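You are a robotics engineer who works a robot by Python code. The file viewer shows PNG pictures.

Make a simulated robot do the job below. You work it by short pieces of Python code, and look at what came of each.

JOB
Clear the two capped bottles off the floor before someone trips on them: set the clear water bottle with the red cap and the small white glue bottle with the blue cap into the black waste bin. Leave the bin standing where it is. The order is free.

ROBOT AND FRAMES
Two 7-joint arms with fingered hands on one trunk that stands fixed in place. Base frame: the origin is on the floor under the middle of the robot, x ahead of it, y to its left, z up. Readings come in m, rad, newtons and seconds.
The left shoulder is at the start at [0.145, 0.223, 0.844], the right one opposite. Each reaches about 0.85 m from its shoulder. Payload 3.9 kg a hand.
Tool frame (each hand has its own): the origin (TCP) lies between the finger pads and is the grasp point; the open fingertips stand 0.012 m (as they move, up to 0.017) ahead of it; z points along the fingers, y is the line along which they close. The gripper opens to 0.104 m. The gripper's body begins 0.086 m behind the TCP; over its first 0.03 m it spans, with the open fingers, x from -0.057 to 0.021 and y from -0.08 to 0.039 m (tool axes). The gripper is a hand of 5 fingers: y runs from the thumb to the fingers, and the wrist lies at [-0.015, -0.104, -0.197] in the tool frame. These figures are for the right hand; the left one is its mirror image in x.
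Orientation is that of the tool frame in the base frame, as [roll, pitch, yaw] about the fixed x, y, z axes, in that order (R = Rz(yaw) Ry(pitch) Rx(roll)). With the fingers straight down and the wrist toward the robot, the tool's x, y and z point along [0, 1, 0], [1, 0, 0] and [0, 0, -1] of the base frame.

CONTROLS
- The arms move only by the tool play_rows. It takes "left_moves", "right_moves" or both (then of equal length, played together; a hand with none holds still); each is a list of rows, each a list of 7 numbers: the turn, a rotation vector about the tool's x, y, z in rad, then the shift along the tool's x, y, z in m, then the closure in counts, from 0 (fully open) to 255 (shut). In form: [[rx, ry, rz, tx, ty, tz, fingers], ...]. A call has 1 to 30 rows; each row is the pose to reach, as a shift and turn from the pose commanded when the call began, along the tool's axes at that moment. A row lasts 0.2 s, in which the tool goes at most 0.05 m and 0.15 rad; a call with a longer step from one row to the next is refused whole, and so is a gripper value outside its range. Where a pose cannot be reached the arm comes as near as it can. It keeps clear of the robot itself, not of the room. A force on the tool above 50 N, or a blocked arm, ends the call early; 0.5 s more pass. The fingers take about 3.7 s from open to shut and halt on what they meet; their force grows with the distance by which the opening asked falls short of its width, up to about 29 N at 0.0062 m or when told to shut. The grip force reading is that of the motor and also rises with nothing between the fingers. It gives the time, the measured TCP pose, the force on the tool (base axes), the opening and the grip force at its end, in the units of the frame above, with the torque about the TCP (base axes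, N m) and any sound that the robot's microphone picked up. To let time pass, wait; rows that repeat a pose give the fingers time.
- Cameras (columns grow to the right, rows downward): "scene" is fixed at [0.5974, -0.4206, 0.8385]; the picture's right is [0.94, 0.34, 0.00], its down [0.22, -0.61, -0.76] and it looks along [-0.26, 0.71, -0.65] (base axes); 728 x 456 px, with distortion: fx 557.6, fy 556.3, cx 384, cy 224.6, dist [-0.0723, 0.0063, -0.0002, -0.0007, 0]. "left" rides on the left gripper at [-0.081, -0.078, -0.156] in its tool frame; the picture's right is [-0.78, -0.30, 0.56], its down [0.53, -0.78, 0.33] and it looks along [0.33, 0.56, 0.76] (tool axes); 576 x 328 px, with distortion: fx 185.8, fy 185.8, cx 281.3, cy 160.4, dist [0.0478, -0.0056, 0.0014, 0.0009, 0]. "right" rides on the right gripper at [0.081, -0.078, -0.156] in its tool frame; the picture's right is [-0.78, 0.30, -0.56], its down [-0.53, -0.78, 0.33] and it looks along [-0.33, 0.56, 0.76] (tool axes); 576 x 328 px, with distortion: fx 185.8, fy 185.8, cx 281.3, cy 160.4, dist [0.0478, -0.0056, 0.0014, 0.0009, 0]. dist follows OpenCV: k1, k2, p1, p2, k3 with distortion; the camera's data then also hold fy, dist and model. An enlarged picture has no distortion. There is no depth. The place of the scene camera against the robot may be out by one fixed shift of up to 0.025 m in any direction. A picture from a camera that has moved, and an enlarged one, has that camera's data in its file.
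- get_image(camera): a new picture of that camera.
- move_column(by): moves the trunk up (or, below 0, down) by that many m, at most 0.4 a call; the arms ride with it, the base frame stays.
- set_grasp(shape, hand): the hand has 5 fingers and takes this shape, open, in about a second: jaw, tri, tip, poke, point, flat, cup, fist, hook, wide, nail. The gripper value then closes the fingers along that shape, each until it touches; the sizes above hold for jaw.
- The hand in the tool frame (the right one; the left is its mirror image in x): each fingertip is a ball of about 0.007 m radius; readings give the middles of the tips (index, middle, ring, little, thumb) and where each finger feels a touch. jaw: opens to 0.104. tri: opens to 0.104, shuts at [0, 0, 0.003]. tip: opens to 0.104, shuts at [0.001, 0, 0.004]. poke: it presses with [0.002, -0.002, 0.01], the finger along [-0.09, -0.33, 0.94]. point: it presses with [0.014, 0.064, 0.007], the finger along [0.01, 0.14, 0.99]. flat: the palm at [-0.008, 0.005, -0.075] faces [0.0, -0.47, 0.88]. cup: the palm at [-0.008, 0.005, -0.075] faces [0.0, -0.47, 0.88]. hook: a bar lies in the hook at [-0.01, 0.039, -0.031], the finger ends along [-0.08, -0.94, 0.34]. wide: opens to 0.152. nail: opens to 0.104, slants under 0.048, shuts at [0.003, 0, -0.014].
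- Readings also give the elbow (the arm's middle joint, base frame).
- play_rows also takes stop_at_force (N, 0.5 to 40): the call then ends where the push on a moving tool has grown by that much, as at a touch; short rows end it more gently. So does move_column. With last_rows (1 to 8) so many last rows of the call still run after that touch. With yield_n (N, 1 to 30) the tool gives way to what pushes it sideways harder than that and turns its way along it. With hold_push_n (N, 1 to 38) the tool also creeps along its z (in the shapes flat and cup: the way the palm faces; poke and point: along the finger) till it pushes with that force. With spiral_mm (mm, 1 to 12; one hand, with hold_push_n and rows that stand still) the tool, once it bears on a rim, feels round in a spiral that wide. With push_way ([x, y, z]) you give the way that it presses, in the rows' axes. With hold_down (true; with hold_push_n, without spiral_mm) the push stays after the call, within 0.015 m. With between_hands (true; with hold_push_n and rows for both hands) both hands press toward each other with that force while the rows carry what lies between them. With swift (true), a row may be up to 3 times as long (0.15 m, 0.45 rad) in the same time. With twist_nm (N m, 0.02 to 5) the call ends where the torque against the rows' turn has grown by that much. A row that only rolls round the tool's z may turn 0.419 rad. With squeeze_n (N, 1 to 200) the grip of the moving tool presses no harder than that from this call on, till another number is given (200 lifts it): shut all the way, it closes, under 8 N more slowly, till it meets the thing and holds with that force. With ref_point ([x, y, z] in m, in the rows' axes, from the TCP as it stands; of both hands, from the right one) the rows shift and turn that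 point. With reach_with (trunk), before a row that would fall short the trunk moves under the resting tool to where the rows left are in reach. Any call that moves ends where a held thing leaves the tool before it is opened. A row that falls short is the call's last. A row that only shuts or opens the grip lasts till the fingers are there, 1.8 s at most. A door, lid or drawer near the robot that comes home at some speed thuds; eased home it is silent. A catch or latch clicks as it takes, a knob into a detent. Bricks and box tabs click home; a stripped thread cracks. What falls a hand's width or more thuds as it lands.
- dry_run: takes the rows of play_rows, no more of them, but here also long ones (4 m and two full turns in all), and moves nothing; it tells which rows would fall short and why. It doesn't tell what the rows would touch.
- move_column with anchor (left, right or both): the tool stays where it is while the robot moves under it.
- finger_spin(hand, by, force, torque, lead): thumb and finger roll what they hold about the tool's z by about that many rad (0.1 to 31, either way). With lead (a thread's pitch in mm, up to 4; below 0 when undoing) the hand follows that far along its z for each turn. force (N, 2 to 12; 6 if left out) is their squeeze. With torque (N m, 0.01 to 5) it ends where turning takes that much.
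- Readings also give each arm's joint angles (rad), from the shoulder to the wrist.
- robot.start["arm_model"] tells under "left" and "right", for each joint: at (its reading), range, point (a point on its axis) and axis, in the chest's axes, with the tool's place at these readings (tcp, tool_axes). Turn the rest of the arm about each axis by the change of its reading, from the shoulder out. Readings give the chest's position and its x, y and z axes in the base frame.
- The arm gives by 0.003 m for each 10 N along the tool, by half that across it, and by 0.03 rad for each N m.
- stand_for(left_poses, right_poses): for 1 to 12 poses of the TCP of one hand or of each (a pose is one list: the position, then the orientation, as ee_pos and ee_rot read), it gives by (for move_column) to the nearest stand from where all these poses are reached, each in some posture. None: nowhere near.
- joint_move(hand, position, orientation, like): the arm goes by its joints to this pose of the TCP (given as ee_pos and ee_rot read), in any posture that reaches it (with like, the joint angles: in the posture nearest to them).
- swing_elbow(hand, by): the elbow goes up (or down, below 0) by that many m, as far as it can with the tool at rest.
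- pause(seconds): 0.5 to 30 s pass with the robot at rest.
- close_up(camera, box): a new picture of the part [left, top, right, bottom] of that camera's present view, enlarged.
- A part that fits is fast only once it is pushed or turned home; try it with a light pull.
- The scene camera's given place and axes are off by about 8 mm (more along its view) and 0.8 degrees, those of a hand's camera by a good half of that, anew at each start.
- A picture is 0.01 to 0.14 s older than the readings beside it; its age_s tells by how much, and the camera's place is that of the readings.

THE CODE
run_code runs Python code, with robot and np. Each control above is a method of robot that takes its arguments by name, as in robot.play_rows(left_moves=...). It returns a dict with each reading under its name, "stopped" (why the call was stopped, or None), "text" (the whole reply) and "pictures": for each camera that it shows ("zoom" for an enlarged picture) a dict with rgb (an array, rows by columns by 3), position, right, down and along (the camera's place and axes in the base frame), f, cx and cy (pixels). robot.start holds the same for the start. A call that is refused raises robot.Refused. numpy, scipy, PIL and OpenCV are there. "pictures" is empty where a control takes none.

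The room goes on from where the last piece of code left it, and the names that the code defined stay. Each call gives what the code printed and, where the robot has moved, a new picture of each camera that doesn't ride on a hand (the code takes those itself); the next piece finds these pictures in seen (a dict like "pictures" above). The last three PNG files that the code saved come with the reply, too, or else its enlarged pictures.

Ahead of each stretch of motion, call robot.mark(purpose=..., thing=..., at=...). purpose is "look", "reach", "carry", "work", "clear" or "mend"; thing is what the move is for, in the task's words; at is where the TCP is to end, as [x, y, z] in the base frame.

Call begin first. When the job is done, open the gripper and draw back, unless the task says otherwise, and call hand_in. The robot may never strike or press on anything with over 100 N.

Request:
begin()

```text
The code runs in /workdir/runs/start0.
time_s: 0.0
left_ee_pos: [0.3356, 0.4875, 0.5665]
left_ee_rot: [3.141, 0.002, 1.571]
left_force: [-0.3, 0.1, 0.6]
left_moment: [0.0, 0.01, 0.02]
left_gripper_width: 0.1035
left_finger_force: 0.0
left_shape: jaw
left_fingertips: [[-0.0058, 0.0581, 0.0026], [0.0106, 0.0579, 0.0044], [0.0284, 0.0598, 0.0], [0.0427, 0.0566, -0.0192], [0.0004, -0.0592, 0.0024]]
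left_joint angles: [-0.517, 0.663, 1.133, 2.276, 1.292, -1.148, -0.159]
left_elbow: [-0.0628, 0.44, 0.7054]
right_ee_pos: [0.6273, 0.0027, 0.54]
right_ee_rot: [-3.141, 0.001, 1.571]
right_force: [-0.5, 0.3, -0.2]
right_moment: [0.0, -0.01, 0.0]
right_gripper_width: 0.1036
right_finger_force: 0.1
right_shape: jaw
right_fingertips: [[0.0062, 0.0577, 0.0034], [-0.0103, 0.0586, 0.0045], [-0.0276, 0.0595, 0.0], [-0.0427, 0.0571, -0.0191], [-0.0007, -0.0585, 0.002]]
right_joint angles: [2.149, 0.251, -1.993, 1.714, -2.258, 1.173, -1.41]
right_elbow: [0.4639, -0.2863, 0.8606]
trunk travel left (down, up): [-0.013, 0.378]
chest position: [0.1109, 0.0011, 0.8628]
chest axes: [[0.8754, -0.0007, -0.4834], [-0.0002, 1.0, -0.0017], [0.4834, 0.0016, 0.8754]]
at 0 s; pictures: scene
```

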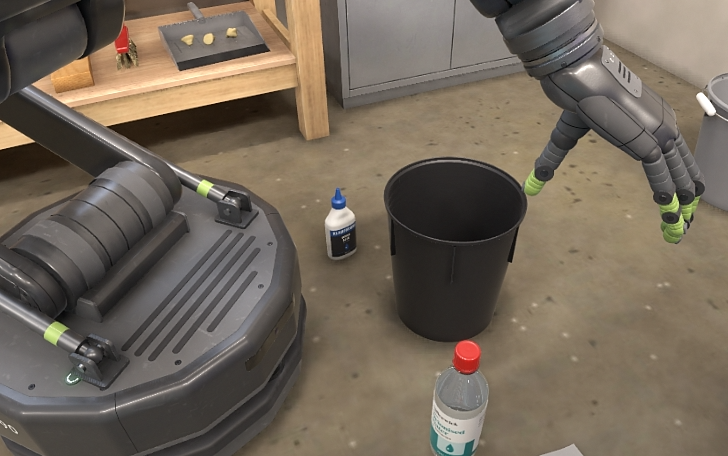

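```python
import json
from PIL import Image
s=robot.start
for k,v in s.items():
    if k not in('pictures','text'): print(k, v)
p=s['pictures']['scene']
print({k:v for k,v in p.items() if k!='rgb'})
P={}
for c in ['left','right']:
    r=robot.get_image(camera=c)
    P[c]=r['pictures'][c]
    print({k:v for k,v in P[c].items() if k!='rgb'})
    Image.fromarray(P[c]['rgb']).resize((1152,656),Image.LANCZOS).save(c+'.png')
P['scene']=p
Image.fromarray(p['rgb']).resize((1456,912),Image.LANCZOS).save('scene.png')
```

```text
stopped None
time_s 0.0
left_ee_pos [0.3356, 0.4875, 0.5665]
left_ee_rot [3.141, 0.002, 1.571]
left_force [-0.3, 0.1, 0.6]
left_moment [0.0, 0.01, 0.02]
left_gripper_width 0.1035
left_finger_force 0.0
left_shape jaw
left_fingertips [[-0.0058, 0.0581, 0.0026], [0.0106, 0.0579, 0.0044], [0.0284, 0.0598, 0.0], [0.0427, 0.0566, -0.0192], [0.0004, -0.0592, 0.0024]]
left_joint angles [-0.517, 0.663, 1.133, 2.276, 1.292, -1.148, -0.159]
left_elbow [-0.0628, 0.44, 0.7054]
right_ee_pos [0.6273, 0.0027, 0.54]
right_ee_rot [-3.141, 0.001, 1.571]
right_force [-0.5, 0.3, -0.2]
right_moment [0.0, -0.01, 0.0]
right_gripper_width 0.1036
right_finger_force 0.1
right_shape jaw
right_fingertips [[0.0062, 0.0577, 0.0034], [-0.0103, 0.0586, 0.0045], [-0.0276, 0.0595, 0.0], [-0.0427, 0.0571, -0.0191], [-0.0007, -0.0585, 0.002]]
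right_joint angles [2.149, 0.251, -1.993, 1.714, -2.258, 1.173, -1.41]
right_elbow [0.4639, -0.2863, 0.8606]
trunk travel left (down, up) [-0.013, 0.378]
chest position [0.1109, 0.0011, 0.8628]
chest axes [[0.8754, -0.0007, -0.4834], [-0.0002, 1.0, -0.0017], [0.4834, 0.0016, 0.8754]]
arm_model {'left': {'at': [-0.51592, 0.66253, 1.13237, 2.27608, 1.29119, -1.14825, -0.1597], 'range': [[-1.15192, 2.96706], [-0.40143, 2.56563], [-2.56563, 2.56563], [0.03491, 2.51327], [-2.86234, 2.86234], [-2.00713, 2.00713], [-3.00197, 3.00197]], 'point': [[0.0374, 0.1521, 0.0], [0.0373, 0.2216, 0.0001], [-0.0008, 0.2821, -0.0673], [-0.0768, 0.4376, -0.219], [-0.0027, 0.4702, -0.1624], [0.1496, 0.4999, -0.0274], [0.1998, 0.5, -0.0498]], 'axis': [[0.0008, -1.0, -0.0015], [0.8712, 0.0015, -0.4909], [0.3876, -0.6159, 0.6859], [0.6609, -0.3331, -0.6725], [-0.7406, -0.1443, -0.6563], [0.0655, -0.9875, 0.1433], [-0.9136, -0.0016, 0.4066]], 'slides': [False, False, False, False, False, False, False], 'tcp': [0.3366, 0.4853, -0.1493], 'tool_axes': [[-0.0009, 1.0, 0.002], [0.8745, -0.0002, 0.485], [0.485, 0.0022, -0.8745]]}, 'right': {'at': [2.1485, 0.2515, -1.99229, 1.71461, -2.25846, 1.17356, -1.4104], 'range': [[-1.15192, 2.96706], [-0.40143, 2.56563], [-2.56563, 2.56563], [0.03491, 2.51327], [-2.86234, 2.86234], [-2.00713, 2.00713], [-3.00197, 3.00197]], 'point': [[0.0376, -0.155, -0.0005], [0.0377, -0.2245, -0.0006], [0.1173, -0.249, 0.0516], [0.3113, -0.2884, 0.169], [0.3569, -0.2026, 0.1508], [0.4172, -0.0153, 0.0912], [0.4675, -0.0152, 0.0688]], 'axis': [[0.0008, -1.0, -0.0015], [0.5484, 0.0017, -0.8362], [0.8101, -0.249, 0.5308], [-0.4156, 0.3947, 0.8194], [0.2932, 0.911, -0.2901], [-0.4016, -0.158, -0.9021], [0.9135, 0.0012, -0.4069]], 'slides': [False, False, False, False, False, False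, False], 'tcp': [0.6042, 0.0, -0.0307], 'tool_axes': [[-0.0004, 1.0, 0.002], [0.8747, -0.0006, 0.4847], [0.4847, 0.0019, -0.8747]]}}
{'position': array([ 0.5974, -0.4206,  0.8385]), 'right': array([0.9387, 0.3447, 0.    ]), 'down': array([ 0.2244, -0.611 , -0.7592]), 'along': array([-0.2617,  0.7126, -0.6509]), 'f': 557.6, 'cx': 384.0, 'cy': 224.6, 'fy': 556.3, 'dist': array([-0.0723,  0.0063, -0.0002, -0.0007,  0.    ]), 'model': 'radial', 'age_s': 0.088}
{'position': array([0.2591, 0.406 , 0.7201]), 'right': array([-0.2969, -0.7757, -0.5569]), 'down': array([-0.7767,  0.5355, -0.3317]), 'along': array([ 0.5555,  0.334 , -0.7615]), 'f': 185.8, 'cx': 281.3, 'cy': 160.4, 'fy': 185.8, 'dist': array([ 0.0478, -0.0056,  0.0014,  0.0009,  0.    ]), 'model': 'radial', 'age_s': 0.048}
{'position': array([0.551 , 0.0835, 0.6971]), 'right': array([ 0.2957, -0.7753,  0.5581]), 'down': array([-0.7779, -0.5346, -0.3305]), 'along': array([ 0.5545, -0.3364, -0.7612]), 'f': 185.8, 'cx': 281.3, 'cy': 160.4, 'fy': 185.8, 'dist': array([ 0.0478, -0.0056,  0.0014,  0.0009,  0.    ]), 'model': 'radial', 'age_s': 0.025}
at 0 s; pictures: left.png, right.png, scene.png
```

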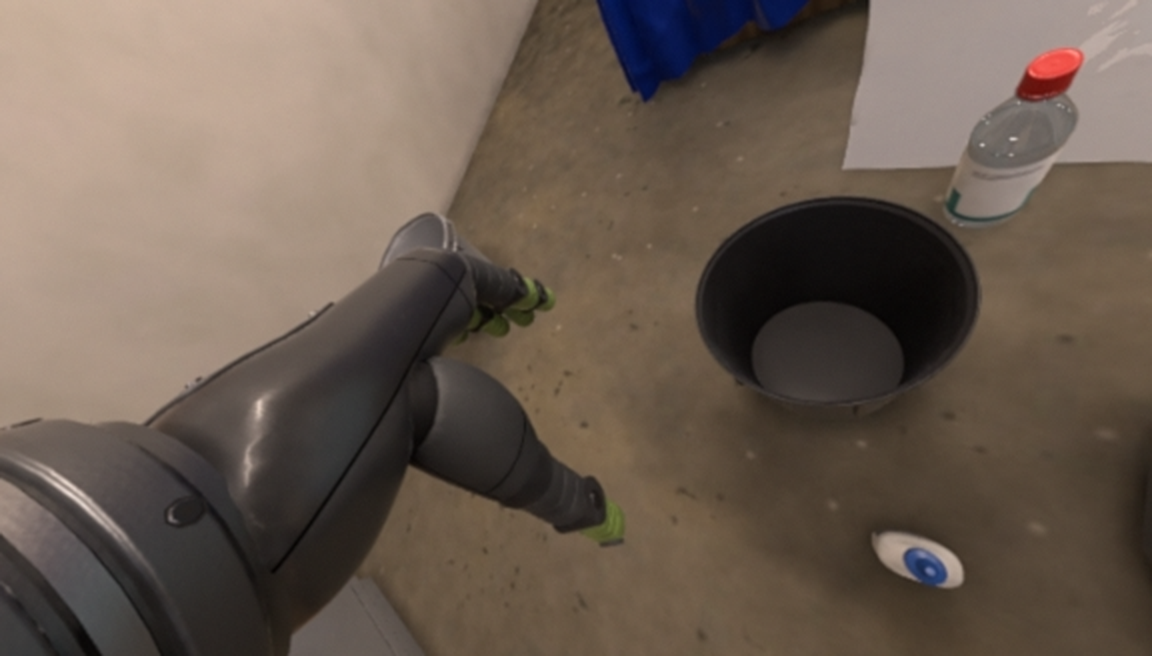

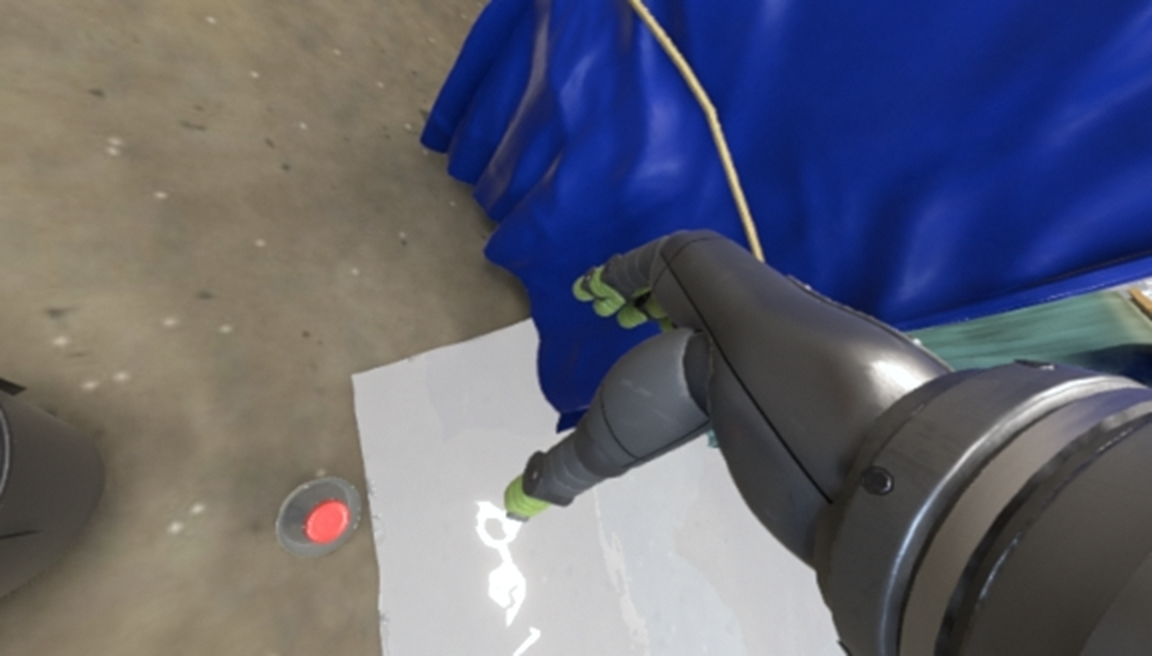

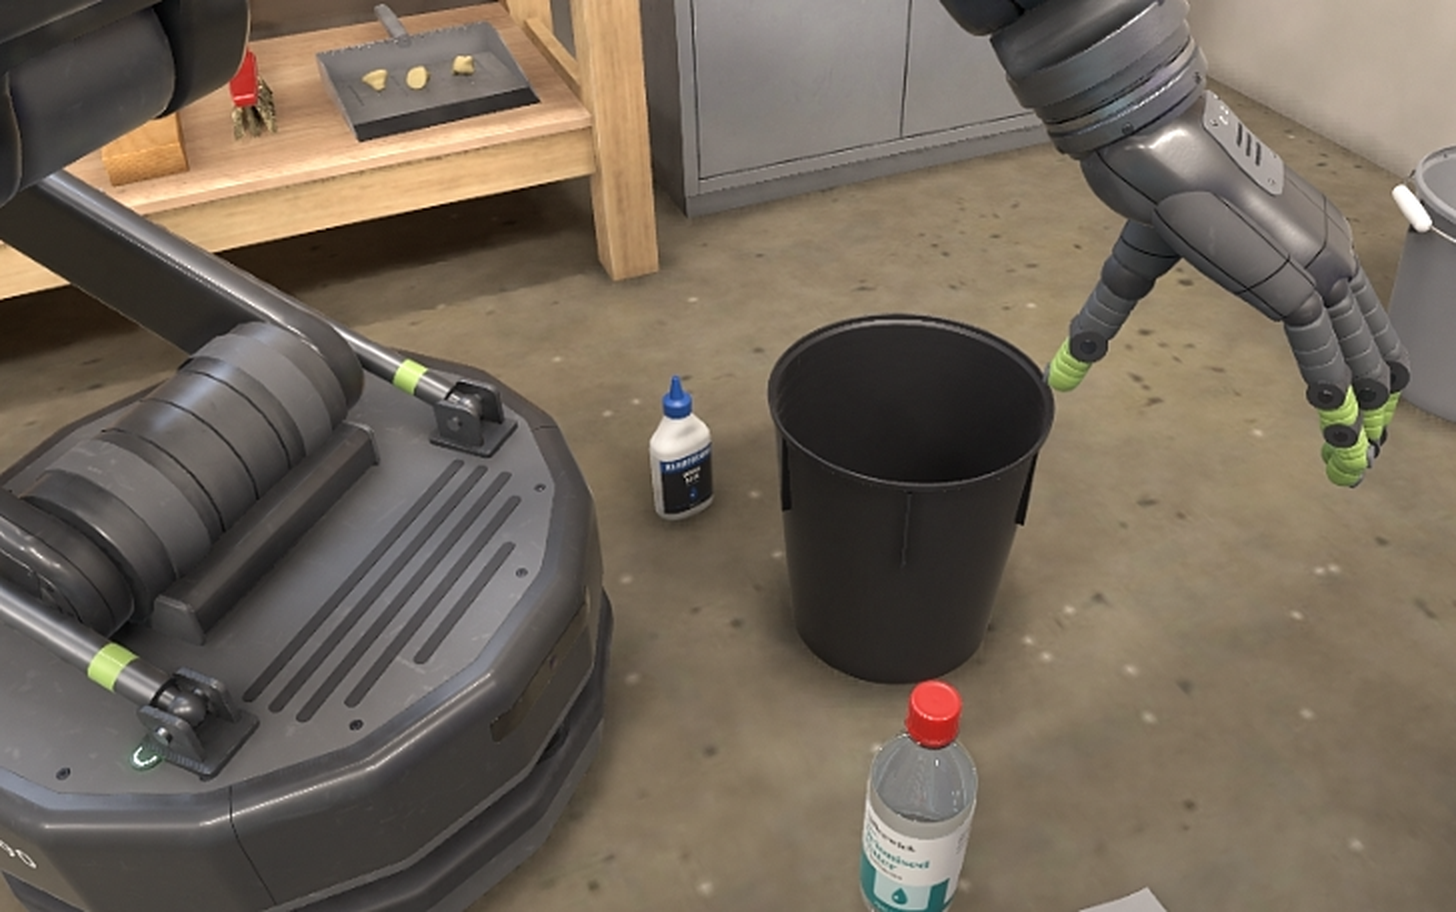

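```python
import cv2
from scipy.spatial.transform import Rotation as Ro
def ray(p,u,v):
    K=np.array([[p['f'],0,p['cx']],[0,p.get('fy',p['f']),p['cy']],[0,0,1.]])
    d=np.array(p.get('dist',np.zeros(5)),float)
    xy=cv2.undistortPointsIter(np.array([[[u,v]]],float),K,d,None,None,(3,100,1e-9))[0,0]
    w=xy[0]*np.array(p['right'])+xy[1]*np.array(p['down'])+np.array(p['along'])
    return np.array(p['position']),w/np.linalg.norm(w)
def proj(p,X):
    X=np.atleast_2d(X)-np.array(p['position'])
    C=np.stack([X@np.array(p['right']),X@np.array(p['down']),X@np.array(p['along'])],1)
    K=np.array([[p['f'],0,p['cx']],[0,p.get('fy',p['f']),p['cy']],[0,0,1.]])
    d=np.array(p.get('dist',np.zeros(5)),float)
    return cv2.projectPoints(C,np.zeros(3),np.zeros(3),K,d)[0][:,0]
def onz(p,u,v,z):
    o,w=ray(p,u,v); return o+w*(z-o[2])/w[2]
def tri(rs):
    A=np.zeros((3,3));b=np.zeros(3)
    for o,w in rs:
        M=np.eye(3)-np.outer(w,w);A+=M;b+=M@o
    X=np.linalg.solve(A,b)
    return X,[np.linalg.norm(np.cross(X-o,w)) for o,w in rs]
Z={}
def zoom(name,cam,box):
    r=robot.close_up(camera=cam,box=box); Z[name]=r['pictures']['zoom']
    Image.fromarray(Z[name]['rgb']).save(name+'.png')
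    print(name,Z[name]['rgb'].shape,{k:v for k,v in Z[name].items() if k!='rgb'})
zoom('sg','scene',[290,175,400,275])
zoom('sw','scene',[400,330,530,456])
zoom('sb','scene',[350,140,560,350])
```

```text
sg (453, 728, 3) {'position': array([ 0.5974, -0.4206,  0.8385]), 'right': array([0.9387, 0.3447, 0.    ]), 'down': array([ 0.2244, -0.611 , -0.7592]), 'along': array([-0.2617,  0.7126, -0.6509]), 'f': 2514.8, 'cx': 540.1, 'cy': 224.8, 'age_s': 0.088}
sw (453, 728, 3) {'position': array([ 0.5974, -0.4206,  0.8385]), 'right': array([0.9387, 0.3447, 0.    ]), 'down': array([ 0.2244, -0.611 , -0.7592]), 'along': array([-0.2617,  0.7126, -0.6509]), 'f': 1939.8, 'cx': 77.2, 'cy': -368.8, 'age_s': 0.088}
sb (453, 728, 3) {'position': array([ 0.5974, -0.4206,  0.8385]), 'right': array([0.9387, 0.3447, 0.    ]), 'down': array([ 0.2244, -0.611 , -0.7592]), 'along': array([-0.2617,  0.7126, -0.6509]), 'f': 1188.3, 'cx': 210.4, 'cy': 182.2, 'age_s': 0.088}
at 0 s; pictures: sg.png, sw.png, sb.png
```

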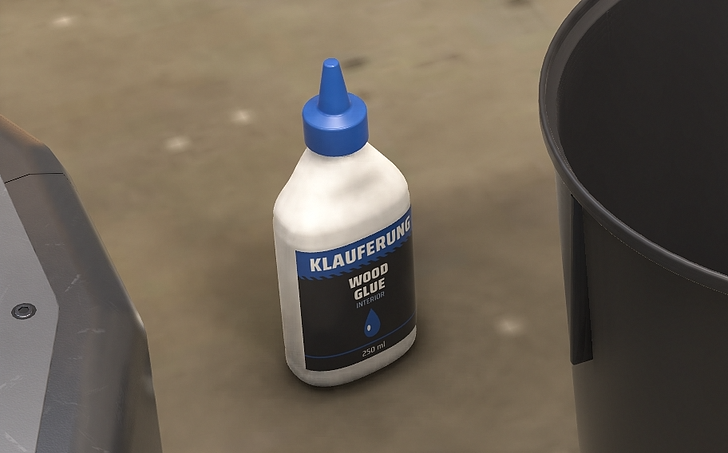

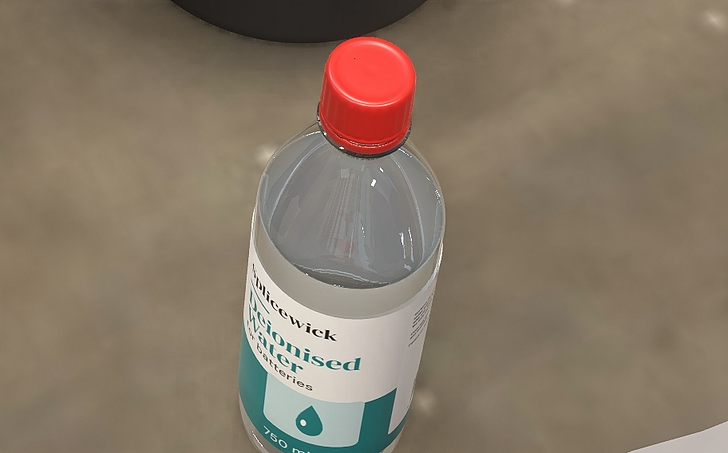

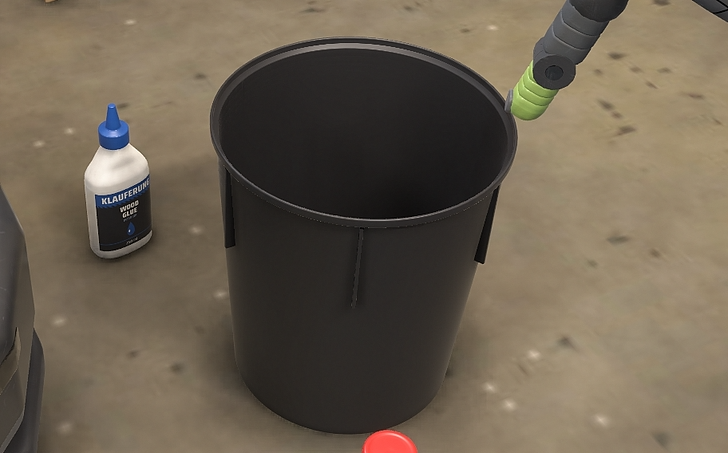

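```python
zoom('lg','left',[420,245,500,315])
zoom('lw','left',[450,10,560,120])
zoom('rw','right',[120,220,200,295])
```

```text
lg (326, 576, 3) {'position': array([0.2591, 0.406 , 0.7201]), 'right': array([-0.2969, -0.7757, -0.5569]), 'down': array([-0.7767,  0.5355, -0.3317]), 'along': array([ 0.5555,  0.334 , -0.7615]), 'f': 899.0, 'cx': -529.9, 'cy': -384.7, 'age_s': 0.048}
lw (326, 576, 3) {'position': array([0.2591, 0.406 , 0.7201]), 'right': array([-0.2969, -0.7757, -0.5569]), 'down': array([-0.7767,  0.5355, -0.3317]), 'along': array([ 0.5555,  0.334 , -0.7615]), 'f': 577.4, 'cx': -320.4, 'cy': 444.5, 'age_s': 0.048}
rw (326, 576, 3) {'position': array([0.551 , 0.0835, 0.6971]), 'right': array([ 0.2957, -0.7753,  0.5581]), 'down': array([-0.7779, -0.5346, -0.3305]), 'along': array([ 0.5545, -0.3364, -0.7612]), 'f': 830.9, 'cx': 813.7, 'cy': -257.0, 'age_s': 0.025}
at 0 s; pictures: lg.png, lw.png, rw.png
```

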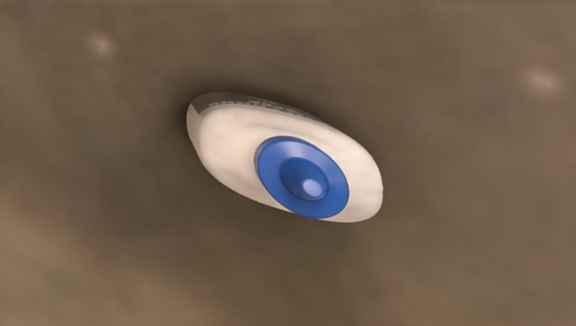

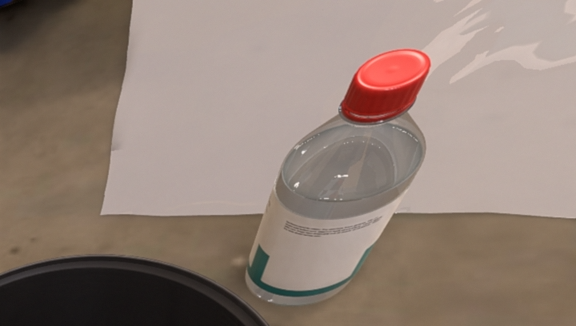

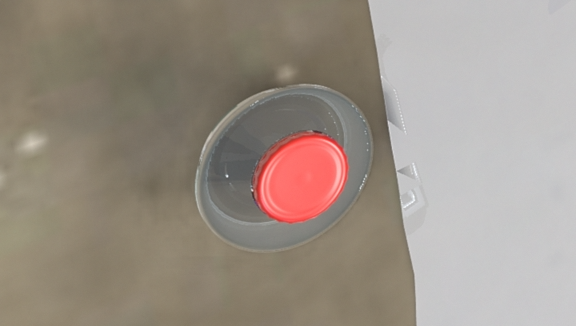

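```python
rs=[ray(Z['sw'],370,70),ray(Z['lw'],393,69),ray(Z['rw'],303,178)]
print('water top',tri(rs),tri(rs[1:]),tri([rs[0],rs[2]]))
rs=[ray(Z['sg'],331,62),ray(Z['lg'],312,188)]
print('glue tip',tri(rs))
from scipy.optimize import least_squares
rimS=[(211,115),(225,81),(260,55),(300,42),(345,37),(400,42),(450,59),(490,85),(517,138),(507,175),(475,204),(430,221),(375,228),(320,221),(270,203),(230,170),(215,143)]
rimL=[(696,300),(710,257),(750,218),(800,200),(840,196),(900,206),(950,235),(975,270),(981,300),(965,348),(920,385),(870,403),(830,406),(780,398),(740,378),(708,342)]
rimL=[((u-.5)/2,(v-.5)/2) for u,v in rimL]
def fit(p,pts,z):
    X=np.array([onz(p,u,v,z) for u,v in pts])
    r=least_squares(lambda a:np.hypot(X[:,0]-a[0],X[:,1]-a[1])-a[2],[X[:,0].mean(),X[:,1].mean(),.1])
    return r.x.round(4),r.fun.std().round(4)
for z in [.22,.24,.26,.27,.28,.29,.3,.32]:
    print(z,fit(Z['sb'],rimS,z),fit(P['left'],rimL,z))
print('bottom',fit(Z['sb'],[(240,375),(260,404),(300,426),(345,434),(390,428),(425,408),(442,384)],0))
print('bottom in',fit(P['left'],[(u/2,v/2) for u,v in [(752,355),(770,318),(825,301),(880,320),(903,360),(760,382)]],0.005))
```

```text
water top (array([0.53850136, 0.0313954 , 0.23993657]), [np.float64(0.009159078535105575), np.float64(0.010068910151036064), np.float64(0.0020761909982513686)]) (array([0.53439424, 0.02952327, 0.23741692]), [np.float64(0.005552284073499715), np.float64(0.005552284073499587)]) (array([0.54290847, 0.03392863, 0.24137382]), [np.float64(0.0042259262338806705), np.float64(0.004225926233880429)])
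glue tip (array([0.1883299 , 0.39053365, 0.16243613]), [np.float64(0.010850553816612155), np.float64(0.010850553816612218)])
0.22 (array([0.443 , 0.3738, 0.1302]), np.float64(0.0009)) (array([0.4507, 0.3099, 0.1325]), np.float64(0.0022))
0.24 (array([0.448 , 0.3481, 0.1259]), np.float64(0.0009)) (array([0.443 , 0.3138, 0.1272]), np.float64(0.0022))
0.26 (array([0.453 , 0.3225, 0.1217]), np.float64(0.0009)) (array([0.4353, 0.3176, 0.1219]), np.float64(0.0021))
0.27 (array([0.4555, 0.3096, 0.1196]), np.float64(0.0009)) (array([0.4315, 0.3196, 0.1192]), np.float64(0.002))
0.28 (array([0.458 , 0.2968, 0.1175]), np.float64(0.0009)) (array([0.4277, 0.3215, 0.1166]), np.float64(0.002))
0.29 (array([0.4605, 0.2839, 0.1154]), np.float64(0.0008)) (array([0.4239, 0.3234, 0.1139]), np.float64(0.0019))
0.3 (array([0.463 , 0.2711, 0.1133]), np.float64(0.0008)) (array([0.42  , 0.3253, 0.1113]), np.float64(0.0019))
0.32 (array([0.468 , 0.2454, 0.1091]), np.float64(0.0008)) (array([0.4124, 0.3292, 0.106 ]), np.float64(0.0018))
bottom (array([0.4549, 0.3156, 0.0992]), np.float64(0.0006))
bottom in (array([0.4327, 0.32  , 0.0957]), np.float64(0.0003))
at 0 s; pictures: none, as the robot has not moved
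```

```python
def ortho(p,x0,x1,y0,y1,z=0,res=.001):
    xs=np.arange(x0,x1,res);ys=np.arange(y1,y0,-res)
    G=np.stack(list(np.meshgrid(xs,ys))+[np.full((len(ys),len(xs)),z)],-1)
    uv=proj(p,G.reshape(-1,3)).reshape(len(ys),len(xs),2).astype(np.float32)
    return cv2.remap(np.ascontiguousarray(p['rgb']),uv[...,0],uv[...,1],cv2.INTER_CUBIC)
for c in P:
    im=ortho(P[c],0.0,1.1,-0.2,0.9)
    im=np.clip((im.astype(float)-50)*2,0,255).astype(np.uint8)
    Image.fromarray(im).save('o_'+c+'.png')
def pose(r,h): return np.array(r[h+'_ee_pos']),Ro.from_euler('xyz',r[h+'_ee_rot']).as_matrix()
for h in['left','right']:
    t,R=pose(s,h); F=t+np.array(s[h+'_fingertips'])@R.T
    print(h,F,proj(P[h],F)*2,proj(P['scene'],F)*2)
```

```text
left [[0.39370271 0.48170671 0.56394604]
 [0.39350044 0.49810304 0.56211312]
 [0.3953942  0.51591219 0.56647864]
 [0.39217991 0.53024991 0.5856481 ]
 [0.27640135 0.48788307 0.56406412]] [[542.69994347 300.08371508]
 [524.12826158 316.41979279]
 [497.45791735 327.22948028]
 [458.1783873  334.14296426]
 [606.87412248 519.92631287]] [[918.19526383 -37.36539314]
 [922.71168759 -40.83718091]
 [930.63660773 -52.11958444]
 [932.92077825 -81.2835827 ]
 [782.11945223 -55.21653183]]
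right [[ 0.68499671  0.00890831  0.53655961]
 [ 0.68589942 -0.00759259  0.53547557]
 [ 0.68680561 -0.0248879   0.53999234]
 [ 0.68442    -0.03996928  0.55910885]
 [ 0.56879897  0.00198612  0.53803537]] [[575.77681725 301.84963332]
 [595.65468028 316.2099314 ]
 [621.33879786 327.60979414]
 [661.00775537 334.0730799 ]
 [514.34410899 516.85513949]] [[1294.06896566  418.27868766]
 [1295.402501    443.46994888]
 [1300.8866947   460.99804334]
 [1309.58723218  446.79873748]
 [1029.53214725  369.00632907]]
at 0 s; pictures: o_left.png, o_right.png, o_scene.png
```

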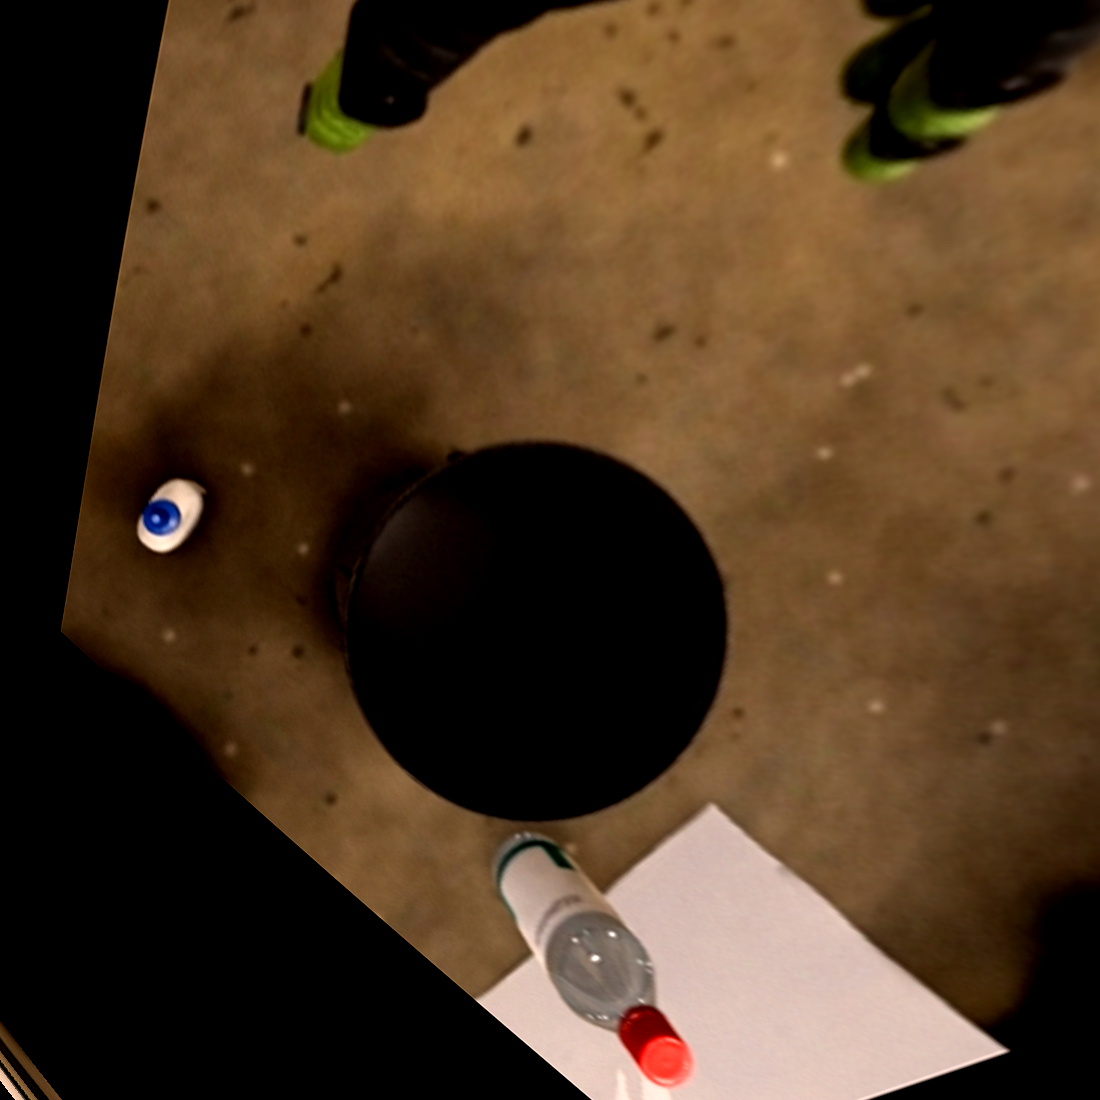

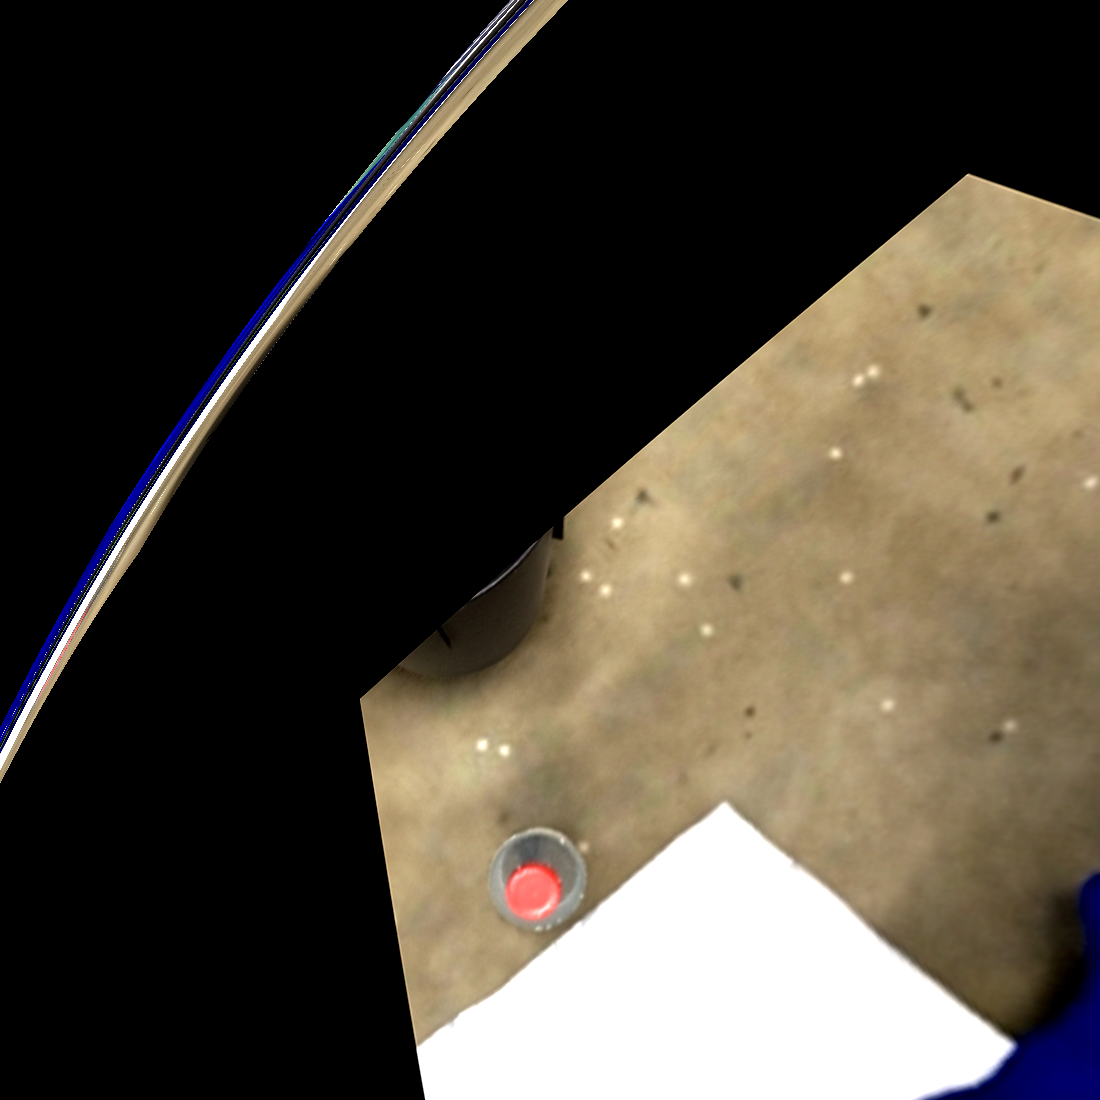

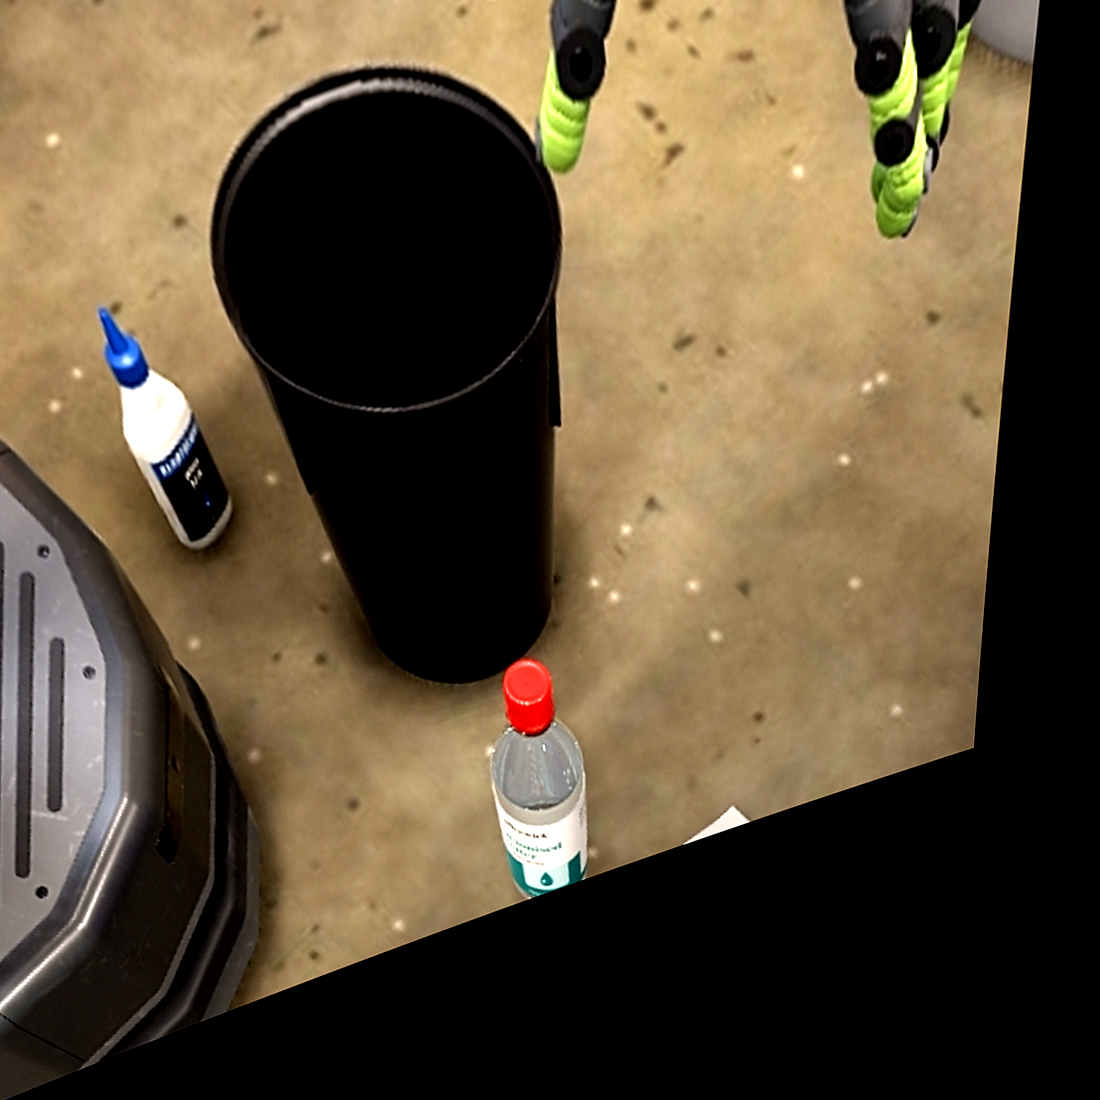

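```python
M={ # ortho px: left,right,scene
 'a':((824,453),(835,453),(844,459)),'b':((835,578),(846,577),(854,582)),'c':((876,706),(887,705),(896,710)),
 'd':((863,371),(873,371),(881,379)),'e':((738,713),(749,712),(758,717)),'f':((914,310),(924,311),(933,317)),
 'g':((779,160),None,(797,171)),'h':((247,469),None,(271,479)),'i':((169,635),None,(194,643)),'j':((297,652),None,(320,659)),
 'k':((330,799),None,(353,804)),'l':((230,748),None,(254,755)),'m':((152,205),None,(179,220)),'n':((663,332),None,(683,342)),
 'o':(None,(586,576),(595,582)),'p':(None,(707,630),(715,635)),'q':((1080,483),(1090,483),None),'r':((998,727),(1010,725),None),'s':((712,803),(725,801),(733,806))}
cams=['left','right','scene']
obs=[];pts0={}
for k,v in M.items():
    for c,q in zip(cams,v):
        if q is None: continue
        X=np.array([q[0]*.001,.9-q[1]*.001,0]); pts0[k]=X
        obs.append((k,c,P[c],proj(P[c],X)[0]))
def corr(p,a):
    B=np.stack([p['right'],p['down'],p['along']],1); q=dict(p)
    q['position']=np.array(p['position'])+B@a[:3]
    B2=B@Ro.from_rotvec(a[3:]).as_matrix(); q['right'],q['down'],q['along']=B2.T
    return q
free={'w':np.array([.538,.031,.24]),'gl':np.array([.185,.39,.16])}
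obs3=[('w','scene',Z['sw'],(370,70)),('w','left',Z['lw'],(393,69)),('w','right',Z['rw'],(303,178)),('gl','scene',Z['sg'],(331,62)),('gl','left',Z['lg'],(312,188))]
keys=list(M)
def unpack(x):
    A={c:x[6*i:6*i+6] for i,c in enumerate(cams)}
    pts={k:np.r_[x[18+2*i:20+2*i],0] for i,k in enumerate(keys)}
    n=18+2*len(keys); pts['w']=x[n:n+3]; pts['gl']=x[n+3:n+6]
    return A,pts
def res(x):
    A,pts=unpack(x); r=[]
    for k,c,p,uv in obs+obs3:
        r+=list((proj(corr(p,A[c]),pts[k])[0]-uv)/p['f']/0.0015)
    r+=list((proj(corr(P['scene'],A['scene']),[0.5688,0.002,0.538])[0]-np.array([1064,374])/2)/2.5)
    for c in cams:
        r+=list(A[c][:3]/(0.014 if c=='scene' else .003))+list(A[c][3:]/(0.009 if c=='scene' else .005))
    return np.array(r)
x0=np.r_[np.zeros(18),np.concatenate([pts0[k][:2] for k in keys]),free['w'],free['gl']]
sol=least_squares(res,x0); A,pts=unpack(sol.x)
print(sol.cost,{c:A[c].round(4) for c in A},pts['w'],pts['gl'])
cz=lambda n:corr(Z[n],A[{'s':'scene','l':'left','r':'right'}[n[0]]])
CP={c:corr(P[c],A[c]) for c in cams}
for z in [.25,.26,.27,.28]:
    print(z,fit(cz('sb'),rimS,z),fit(CP['left'],rimL,z))
print('bottom',fit(cz('sb'),[(240,375),(260,404),(300,426),(345,434),(390,428),(425,408),(442,384)],0))
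print('bottom in',fit(CP['left'],[(u/2,v/2) for u,v in [(752,355),(770,318),(825,301),(880,320),(903,360),(760,382)]],0.005))
# overlays
def rings(name,c,rz,out):
    p=cz(name); im=cv2.resize(np.ascontiguousarray(p['rgb']),None,fx=2,fy=2,interpolation=cv2.INTER_CUBIC)
    th=np.linspace(0,2*np.pi,60)
    for r,z in rz:
        uv=proj(p,np.stack([c[0]+r*np.cos(th),c[1]+r*np.sin(th),np.full(60,z)],1))*2+.5
        cv2.polylines(im,[uv.astype(np.int32)],False,(0,255,0),1)
    Image.fromarray(im).save(out)
w=pts['w'];g=pts['gl']
rings('sw',w,[(.017,w[2]),(.0175,w[2]-.026),(.037,.16),(.037,0.01)],'a.png')
rings('sg',g,[(.003,g[2]),(.015,g[2]-.028),(.015,g[2]-.045),(.035,0.0),(.035,.09)],'b.png')
im=ortho(cz('lg'),g[0]-.06,g[0]+.06,g[1]-.06,g[1]+.06,z=.085,res=.0002);Image.fromarray(im).save('c.png')
```

```text
8.329509331826339 {'left': array([-0.0006, -0.003 ,  0.0041, -0.0017,  0.0009, -0.0032]), 'right': array([ 0.0008,  0.0043, -0.0045, -0.0024, -0.0035, -0.0018]), 'scene': array([-0.0129,  0.0009,  0.0024,  0.0087, -0.0024, -0.    ])} [0.53111645 0.0328564  0.24541978] [0.18436334 0.38622373 0.17385074]
0.25 (array([0.4328, 0.3419, 0.1255]), np.float64(0.0013)) (array([0.4432, 0.3158, 0.1241]), np.float64(0.0021))
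0.26 (array([0.4354, 0.3288, 0.1233]), np.float64(0.0013)) (array([0.4394, 0.3178, 0.1214]), np.float64(0.002))
0.27 (array([0.438 , 0.3158, 0.1212]), np.float64(0.0013)) (array([0.4355, 0.3197, 0.1188]), np.float64(0.002))
0.28 (array([0.4406, 0.3027, 0.119 ]), np.float64(0.0013)) (array([0.4317, 0.3216, 0.1161]), np.float64(0.0019))
bottom (array([0.4369, 0.3211, 0.0993]), np.float64(0.0005))
bottom in (array([0.4367, 0.3196, 0.0955]), np.float64(0.0003))
at 0 s; pictures: a.png, b.png, c.png
```

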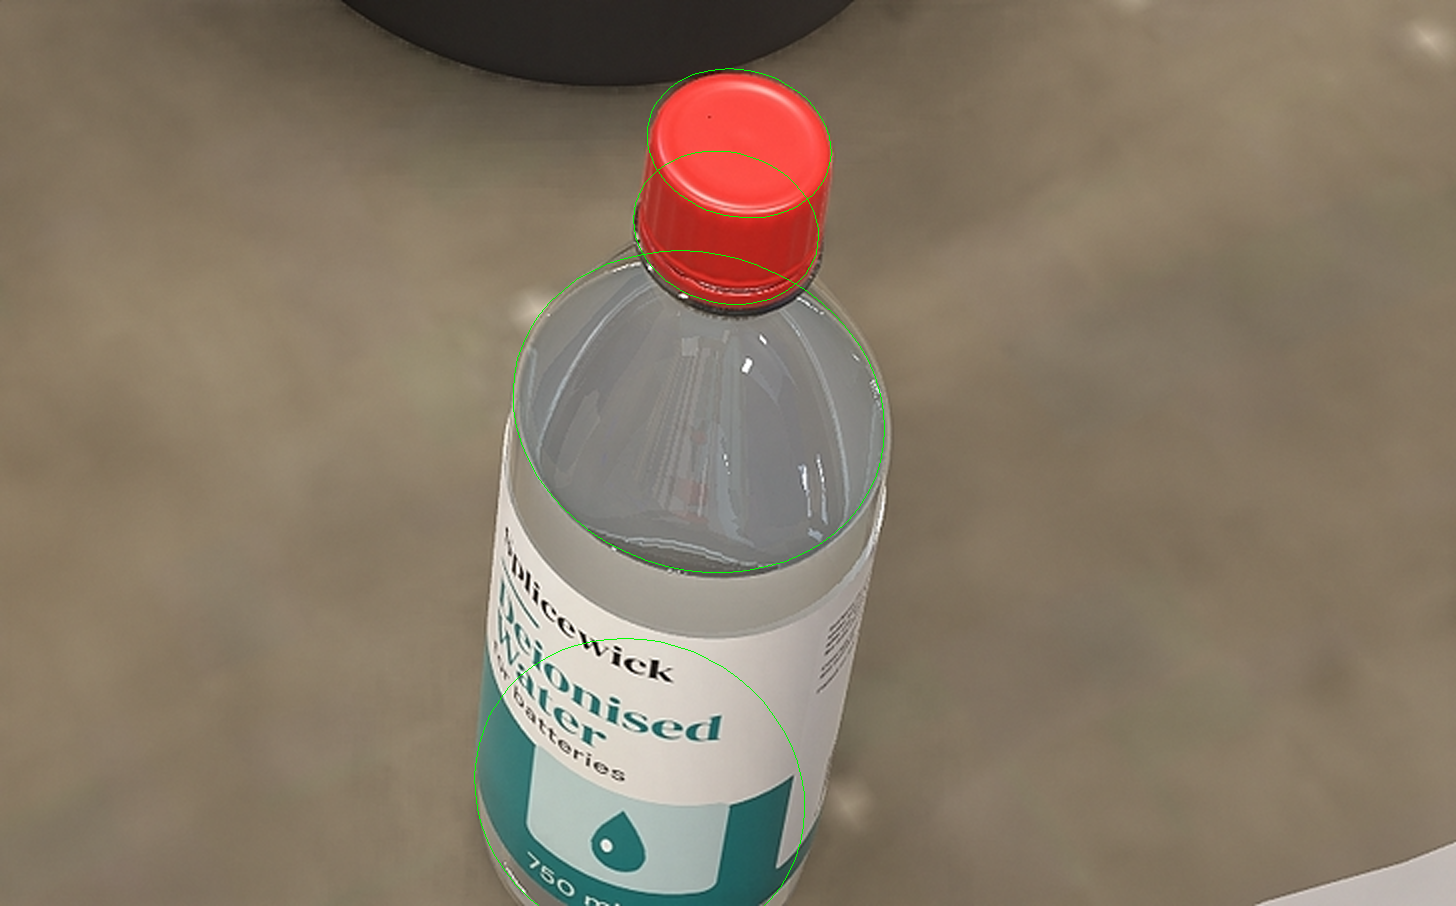

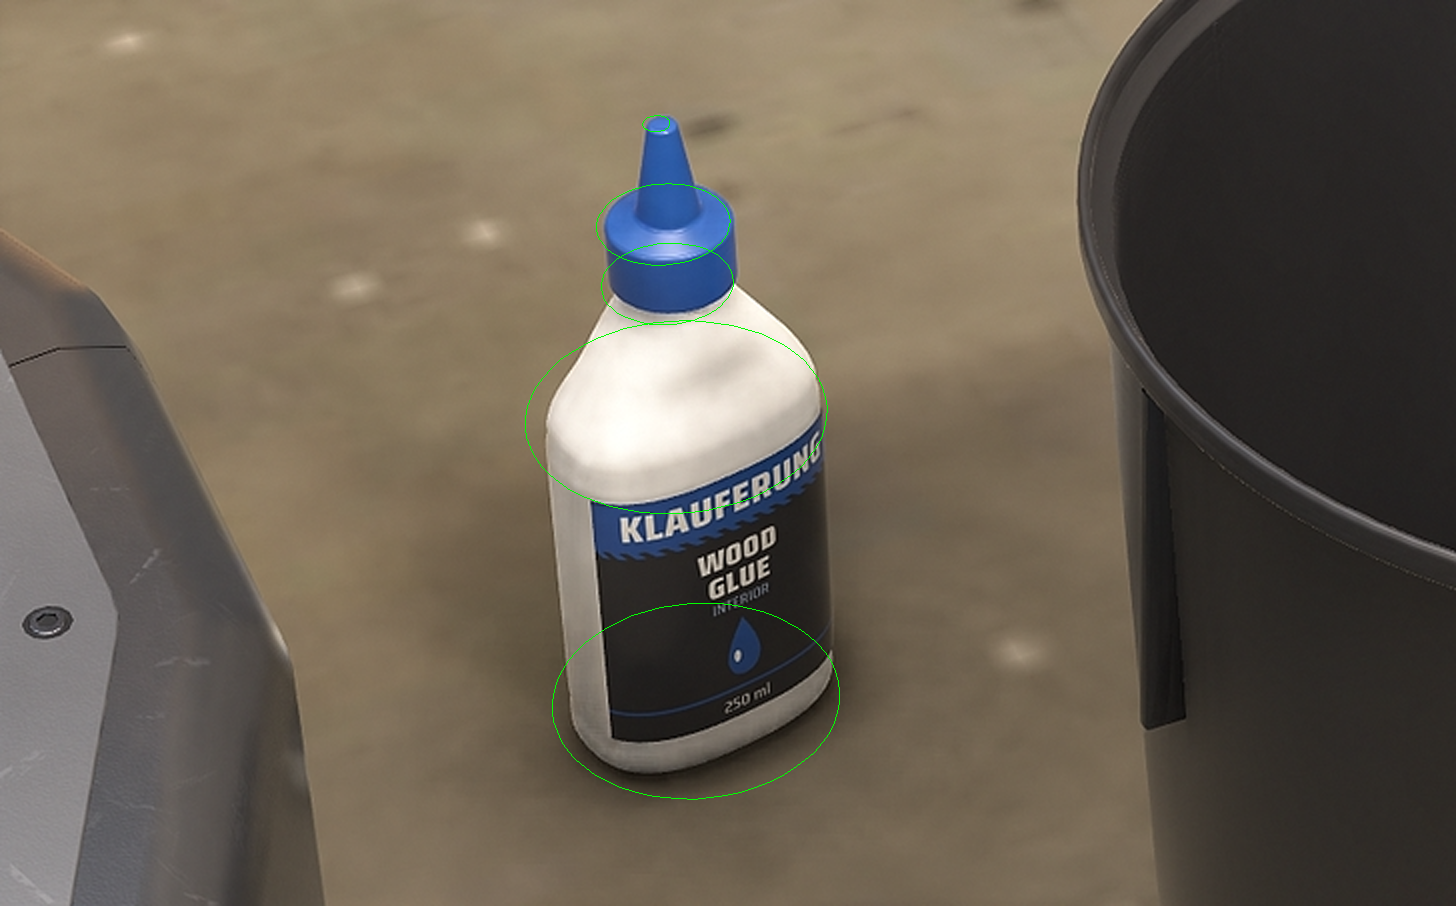

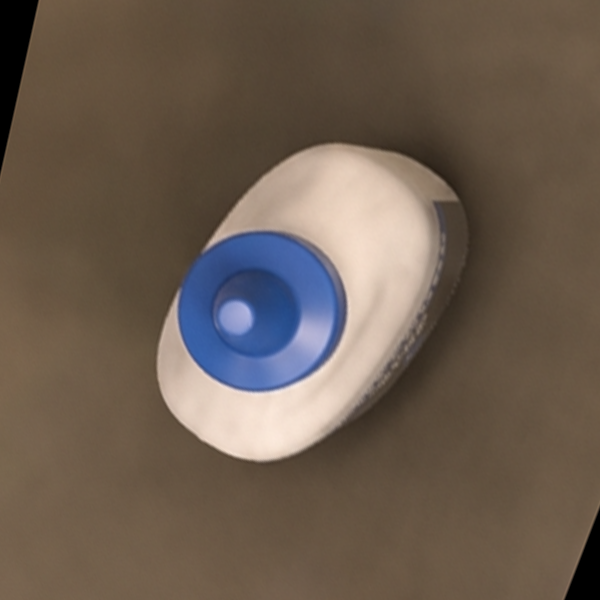

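```python
def Rdown(psi,tilt=0):
    # psi: heading of tool y in base (deg); tilt about tool x (deg)
    return Ro.from_euler('xyz',[np.pi,0,np.radians(psi)+np.pi/2]).as_matrix()@Ro.from_rotvec([np.radians(tilt),0,0]).as_matrix()
def P6(p,R): return [float(x) for x in list(p)+list(Ro.from_matrix(R).as_euler('xyz'))]
cur={h:pose(s,h) for h in['left','right']}
def row(h,p,R,g,base=None):
    t0,R0=base or cur[h]
    return [float(x) for x in list(Ro.from_matrix(R0.T@R).as_rotvec())+list(R0.T@(np.array(p)-t0))]+[float(g)]
def dry(h,L):
    r=robot.dry_run(**{h+'_moves':[row(h,p,R,0) for p,R in L]}); print(r['text'])
for psi in [45,60,75]:
    print(psi,robot.stand_for(right_poses=[P6([.42,.284,.238],Rdown(psi))])['text'])
    dry('right',[([.531,.033,.32],Rdown(30)),([.531,.033,.233],Rdown(30)),([.52,.08,.54],Rdown(35)),([.42,.284,.54],Rdown(psi)),([.42,.284,.34],Rdown(psi)),([.42,.284,.28],Rdown(psi)),([.42,.284,.235],Rdown(psi))])
for psi in [0,20,45]:
    dry('left',[([.185,.386,.25],Rdown(psi)),([.185,.386,.138],Rdown(psi)),([.185,.386,.44],Rdown(psi)),([.46,.35,.44],Rdown(psi+40)),([.46,.35,.14],Rdown(psi+40))])
```

```text
45 by: None
right hand would fall short: row 1, 2, 3, 6, 7 (row 1: joint 5 at its end (1 is at the shoulder); short by 0.003 m and 0.0 rad; no clear posture reaches the last pose from here; with reach_with the robot looks for a place from which the rows are in reach)
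right fingertips at the last pose, as now bent (base frame): [[0.457, 0.328, 0.235], [0.469, 0.317, 0.234], [0.481, 0.305, 0.238], [0.49, 0.293, 0.257], [0.378, 0.241, 0.236]]
60 by: None
right hand would fall short: row 1, 2, 3, 7 (row 1: joint 5 at its end (1 is at the shoulder); short by 0.003 m and 0.0 rad; no clear posture reaches the last pose from here; with reach_with the robot looks for a place from which the rows are in reach)
right fingertips at the last pose, as now bent (base frame): [[0.444, 0.336, 0.235], [0.459, 0.328, 0.234], [0.474, 0.32, 0.238], [0.486, 0.311, 0.257], [0.39, 0.232, 0.236]]
75 by: None
right hand would fall short: row 1, 2, 3, 7 (row 1: joint 5 at its end (1 is at the shoulder); short by 0.003 m and 0.0 rad; no clear posture reaches the last pose from here; with reach_with the robot looks for a place from which the rows are in reach)
right fingertips at the last pose, as now bent (base frame): [[0.429, 0.34, 0.235], [0.446, 0.337, 0.234], [0.462, 0.333, 0.238], [0.476, 0.327, 0.257], [0.404, 0.226, 0.236]]
every row is in reach
left fingertips at the last pose, as now bent (base frame): [[0.508, 0.383, 0.138], [0.497, 0.396, 0.137], [0.487, 0.41, 0.141], [0.475, 0.419, 0.16], [0.414, 0.312, 0.139]]
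every row is in reach
left fingertips at the last pose, as now bent (base frame): [[0.494, 0.397, 0.138], [0.479, 0.406, 0.137], [0.465, 0.416, 0.141], [0.451, 0.421, 0.16], [0.43, 0.299, 0.139]]
left hand would fall short: row 3, 4 (row 3: joint 4 at its end (1 is at the shoulder); short by 0.005 m and 0.0 rad; another posture of the arm reaches the last pose; with reach_with the robot looks for a place from which the rows are in reach)
left fingertips at the last pose, as now bent (base frame): [[0.47, 0.407, 0.138], [0.454, 0.41, 0.137], [0.437, 0.412, 0.141], [0.422, 0.41, 0.16], [0.454, 0.291, 0.139]]
at 0 s; pictures: scene
```

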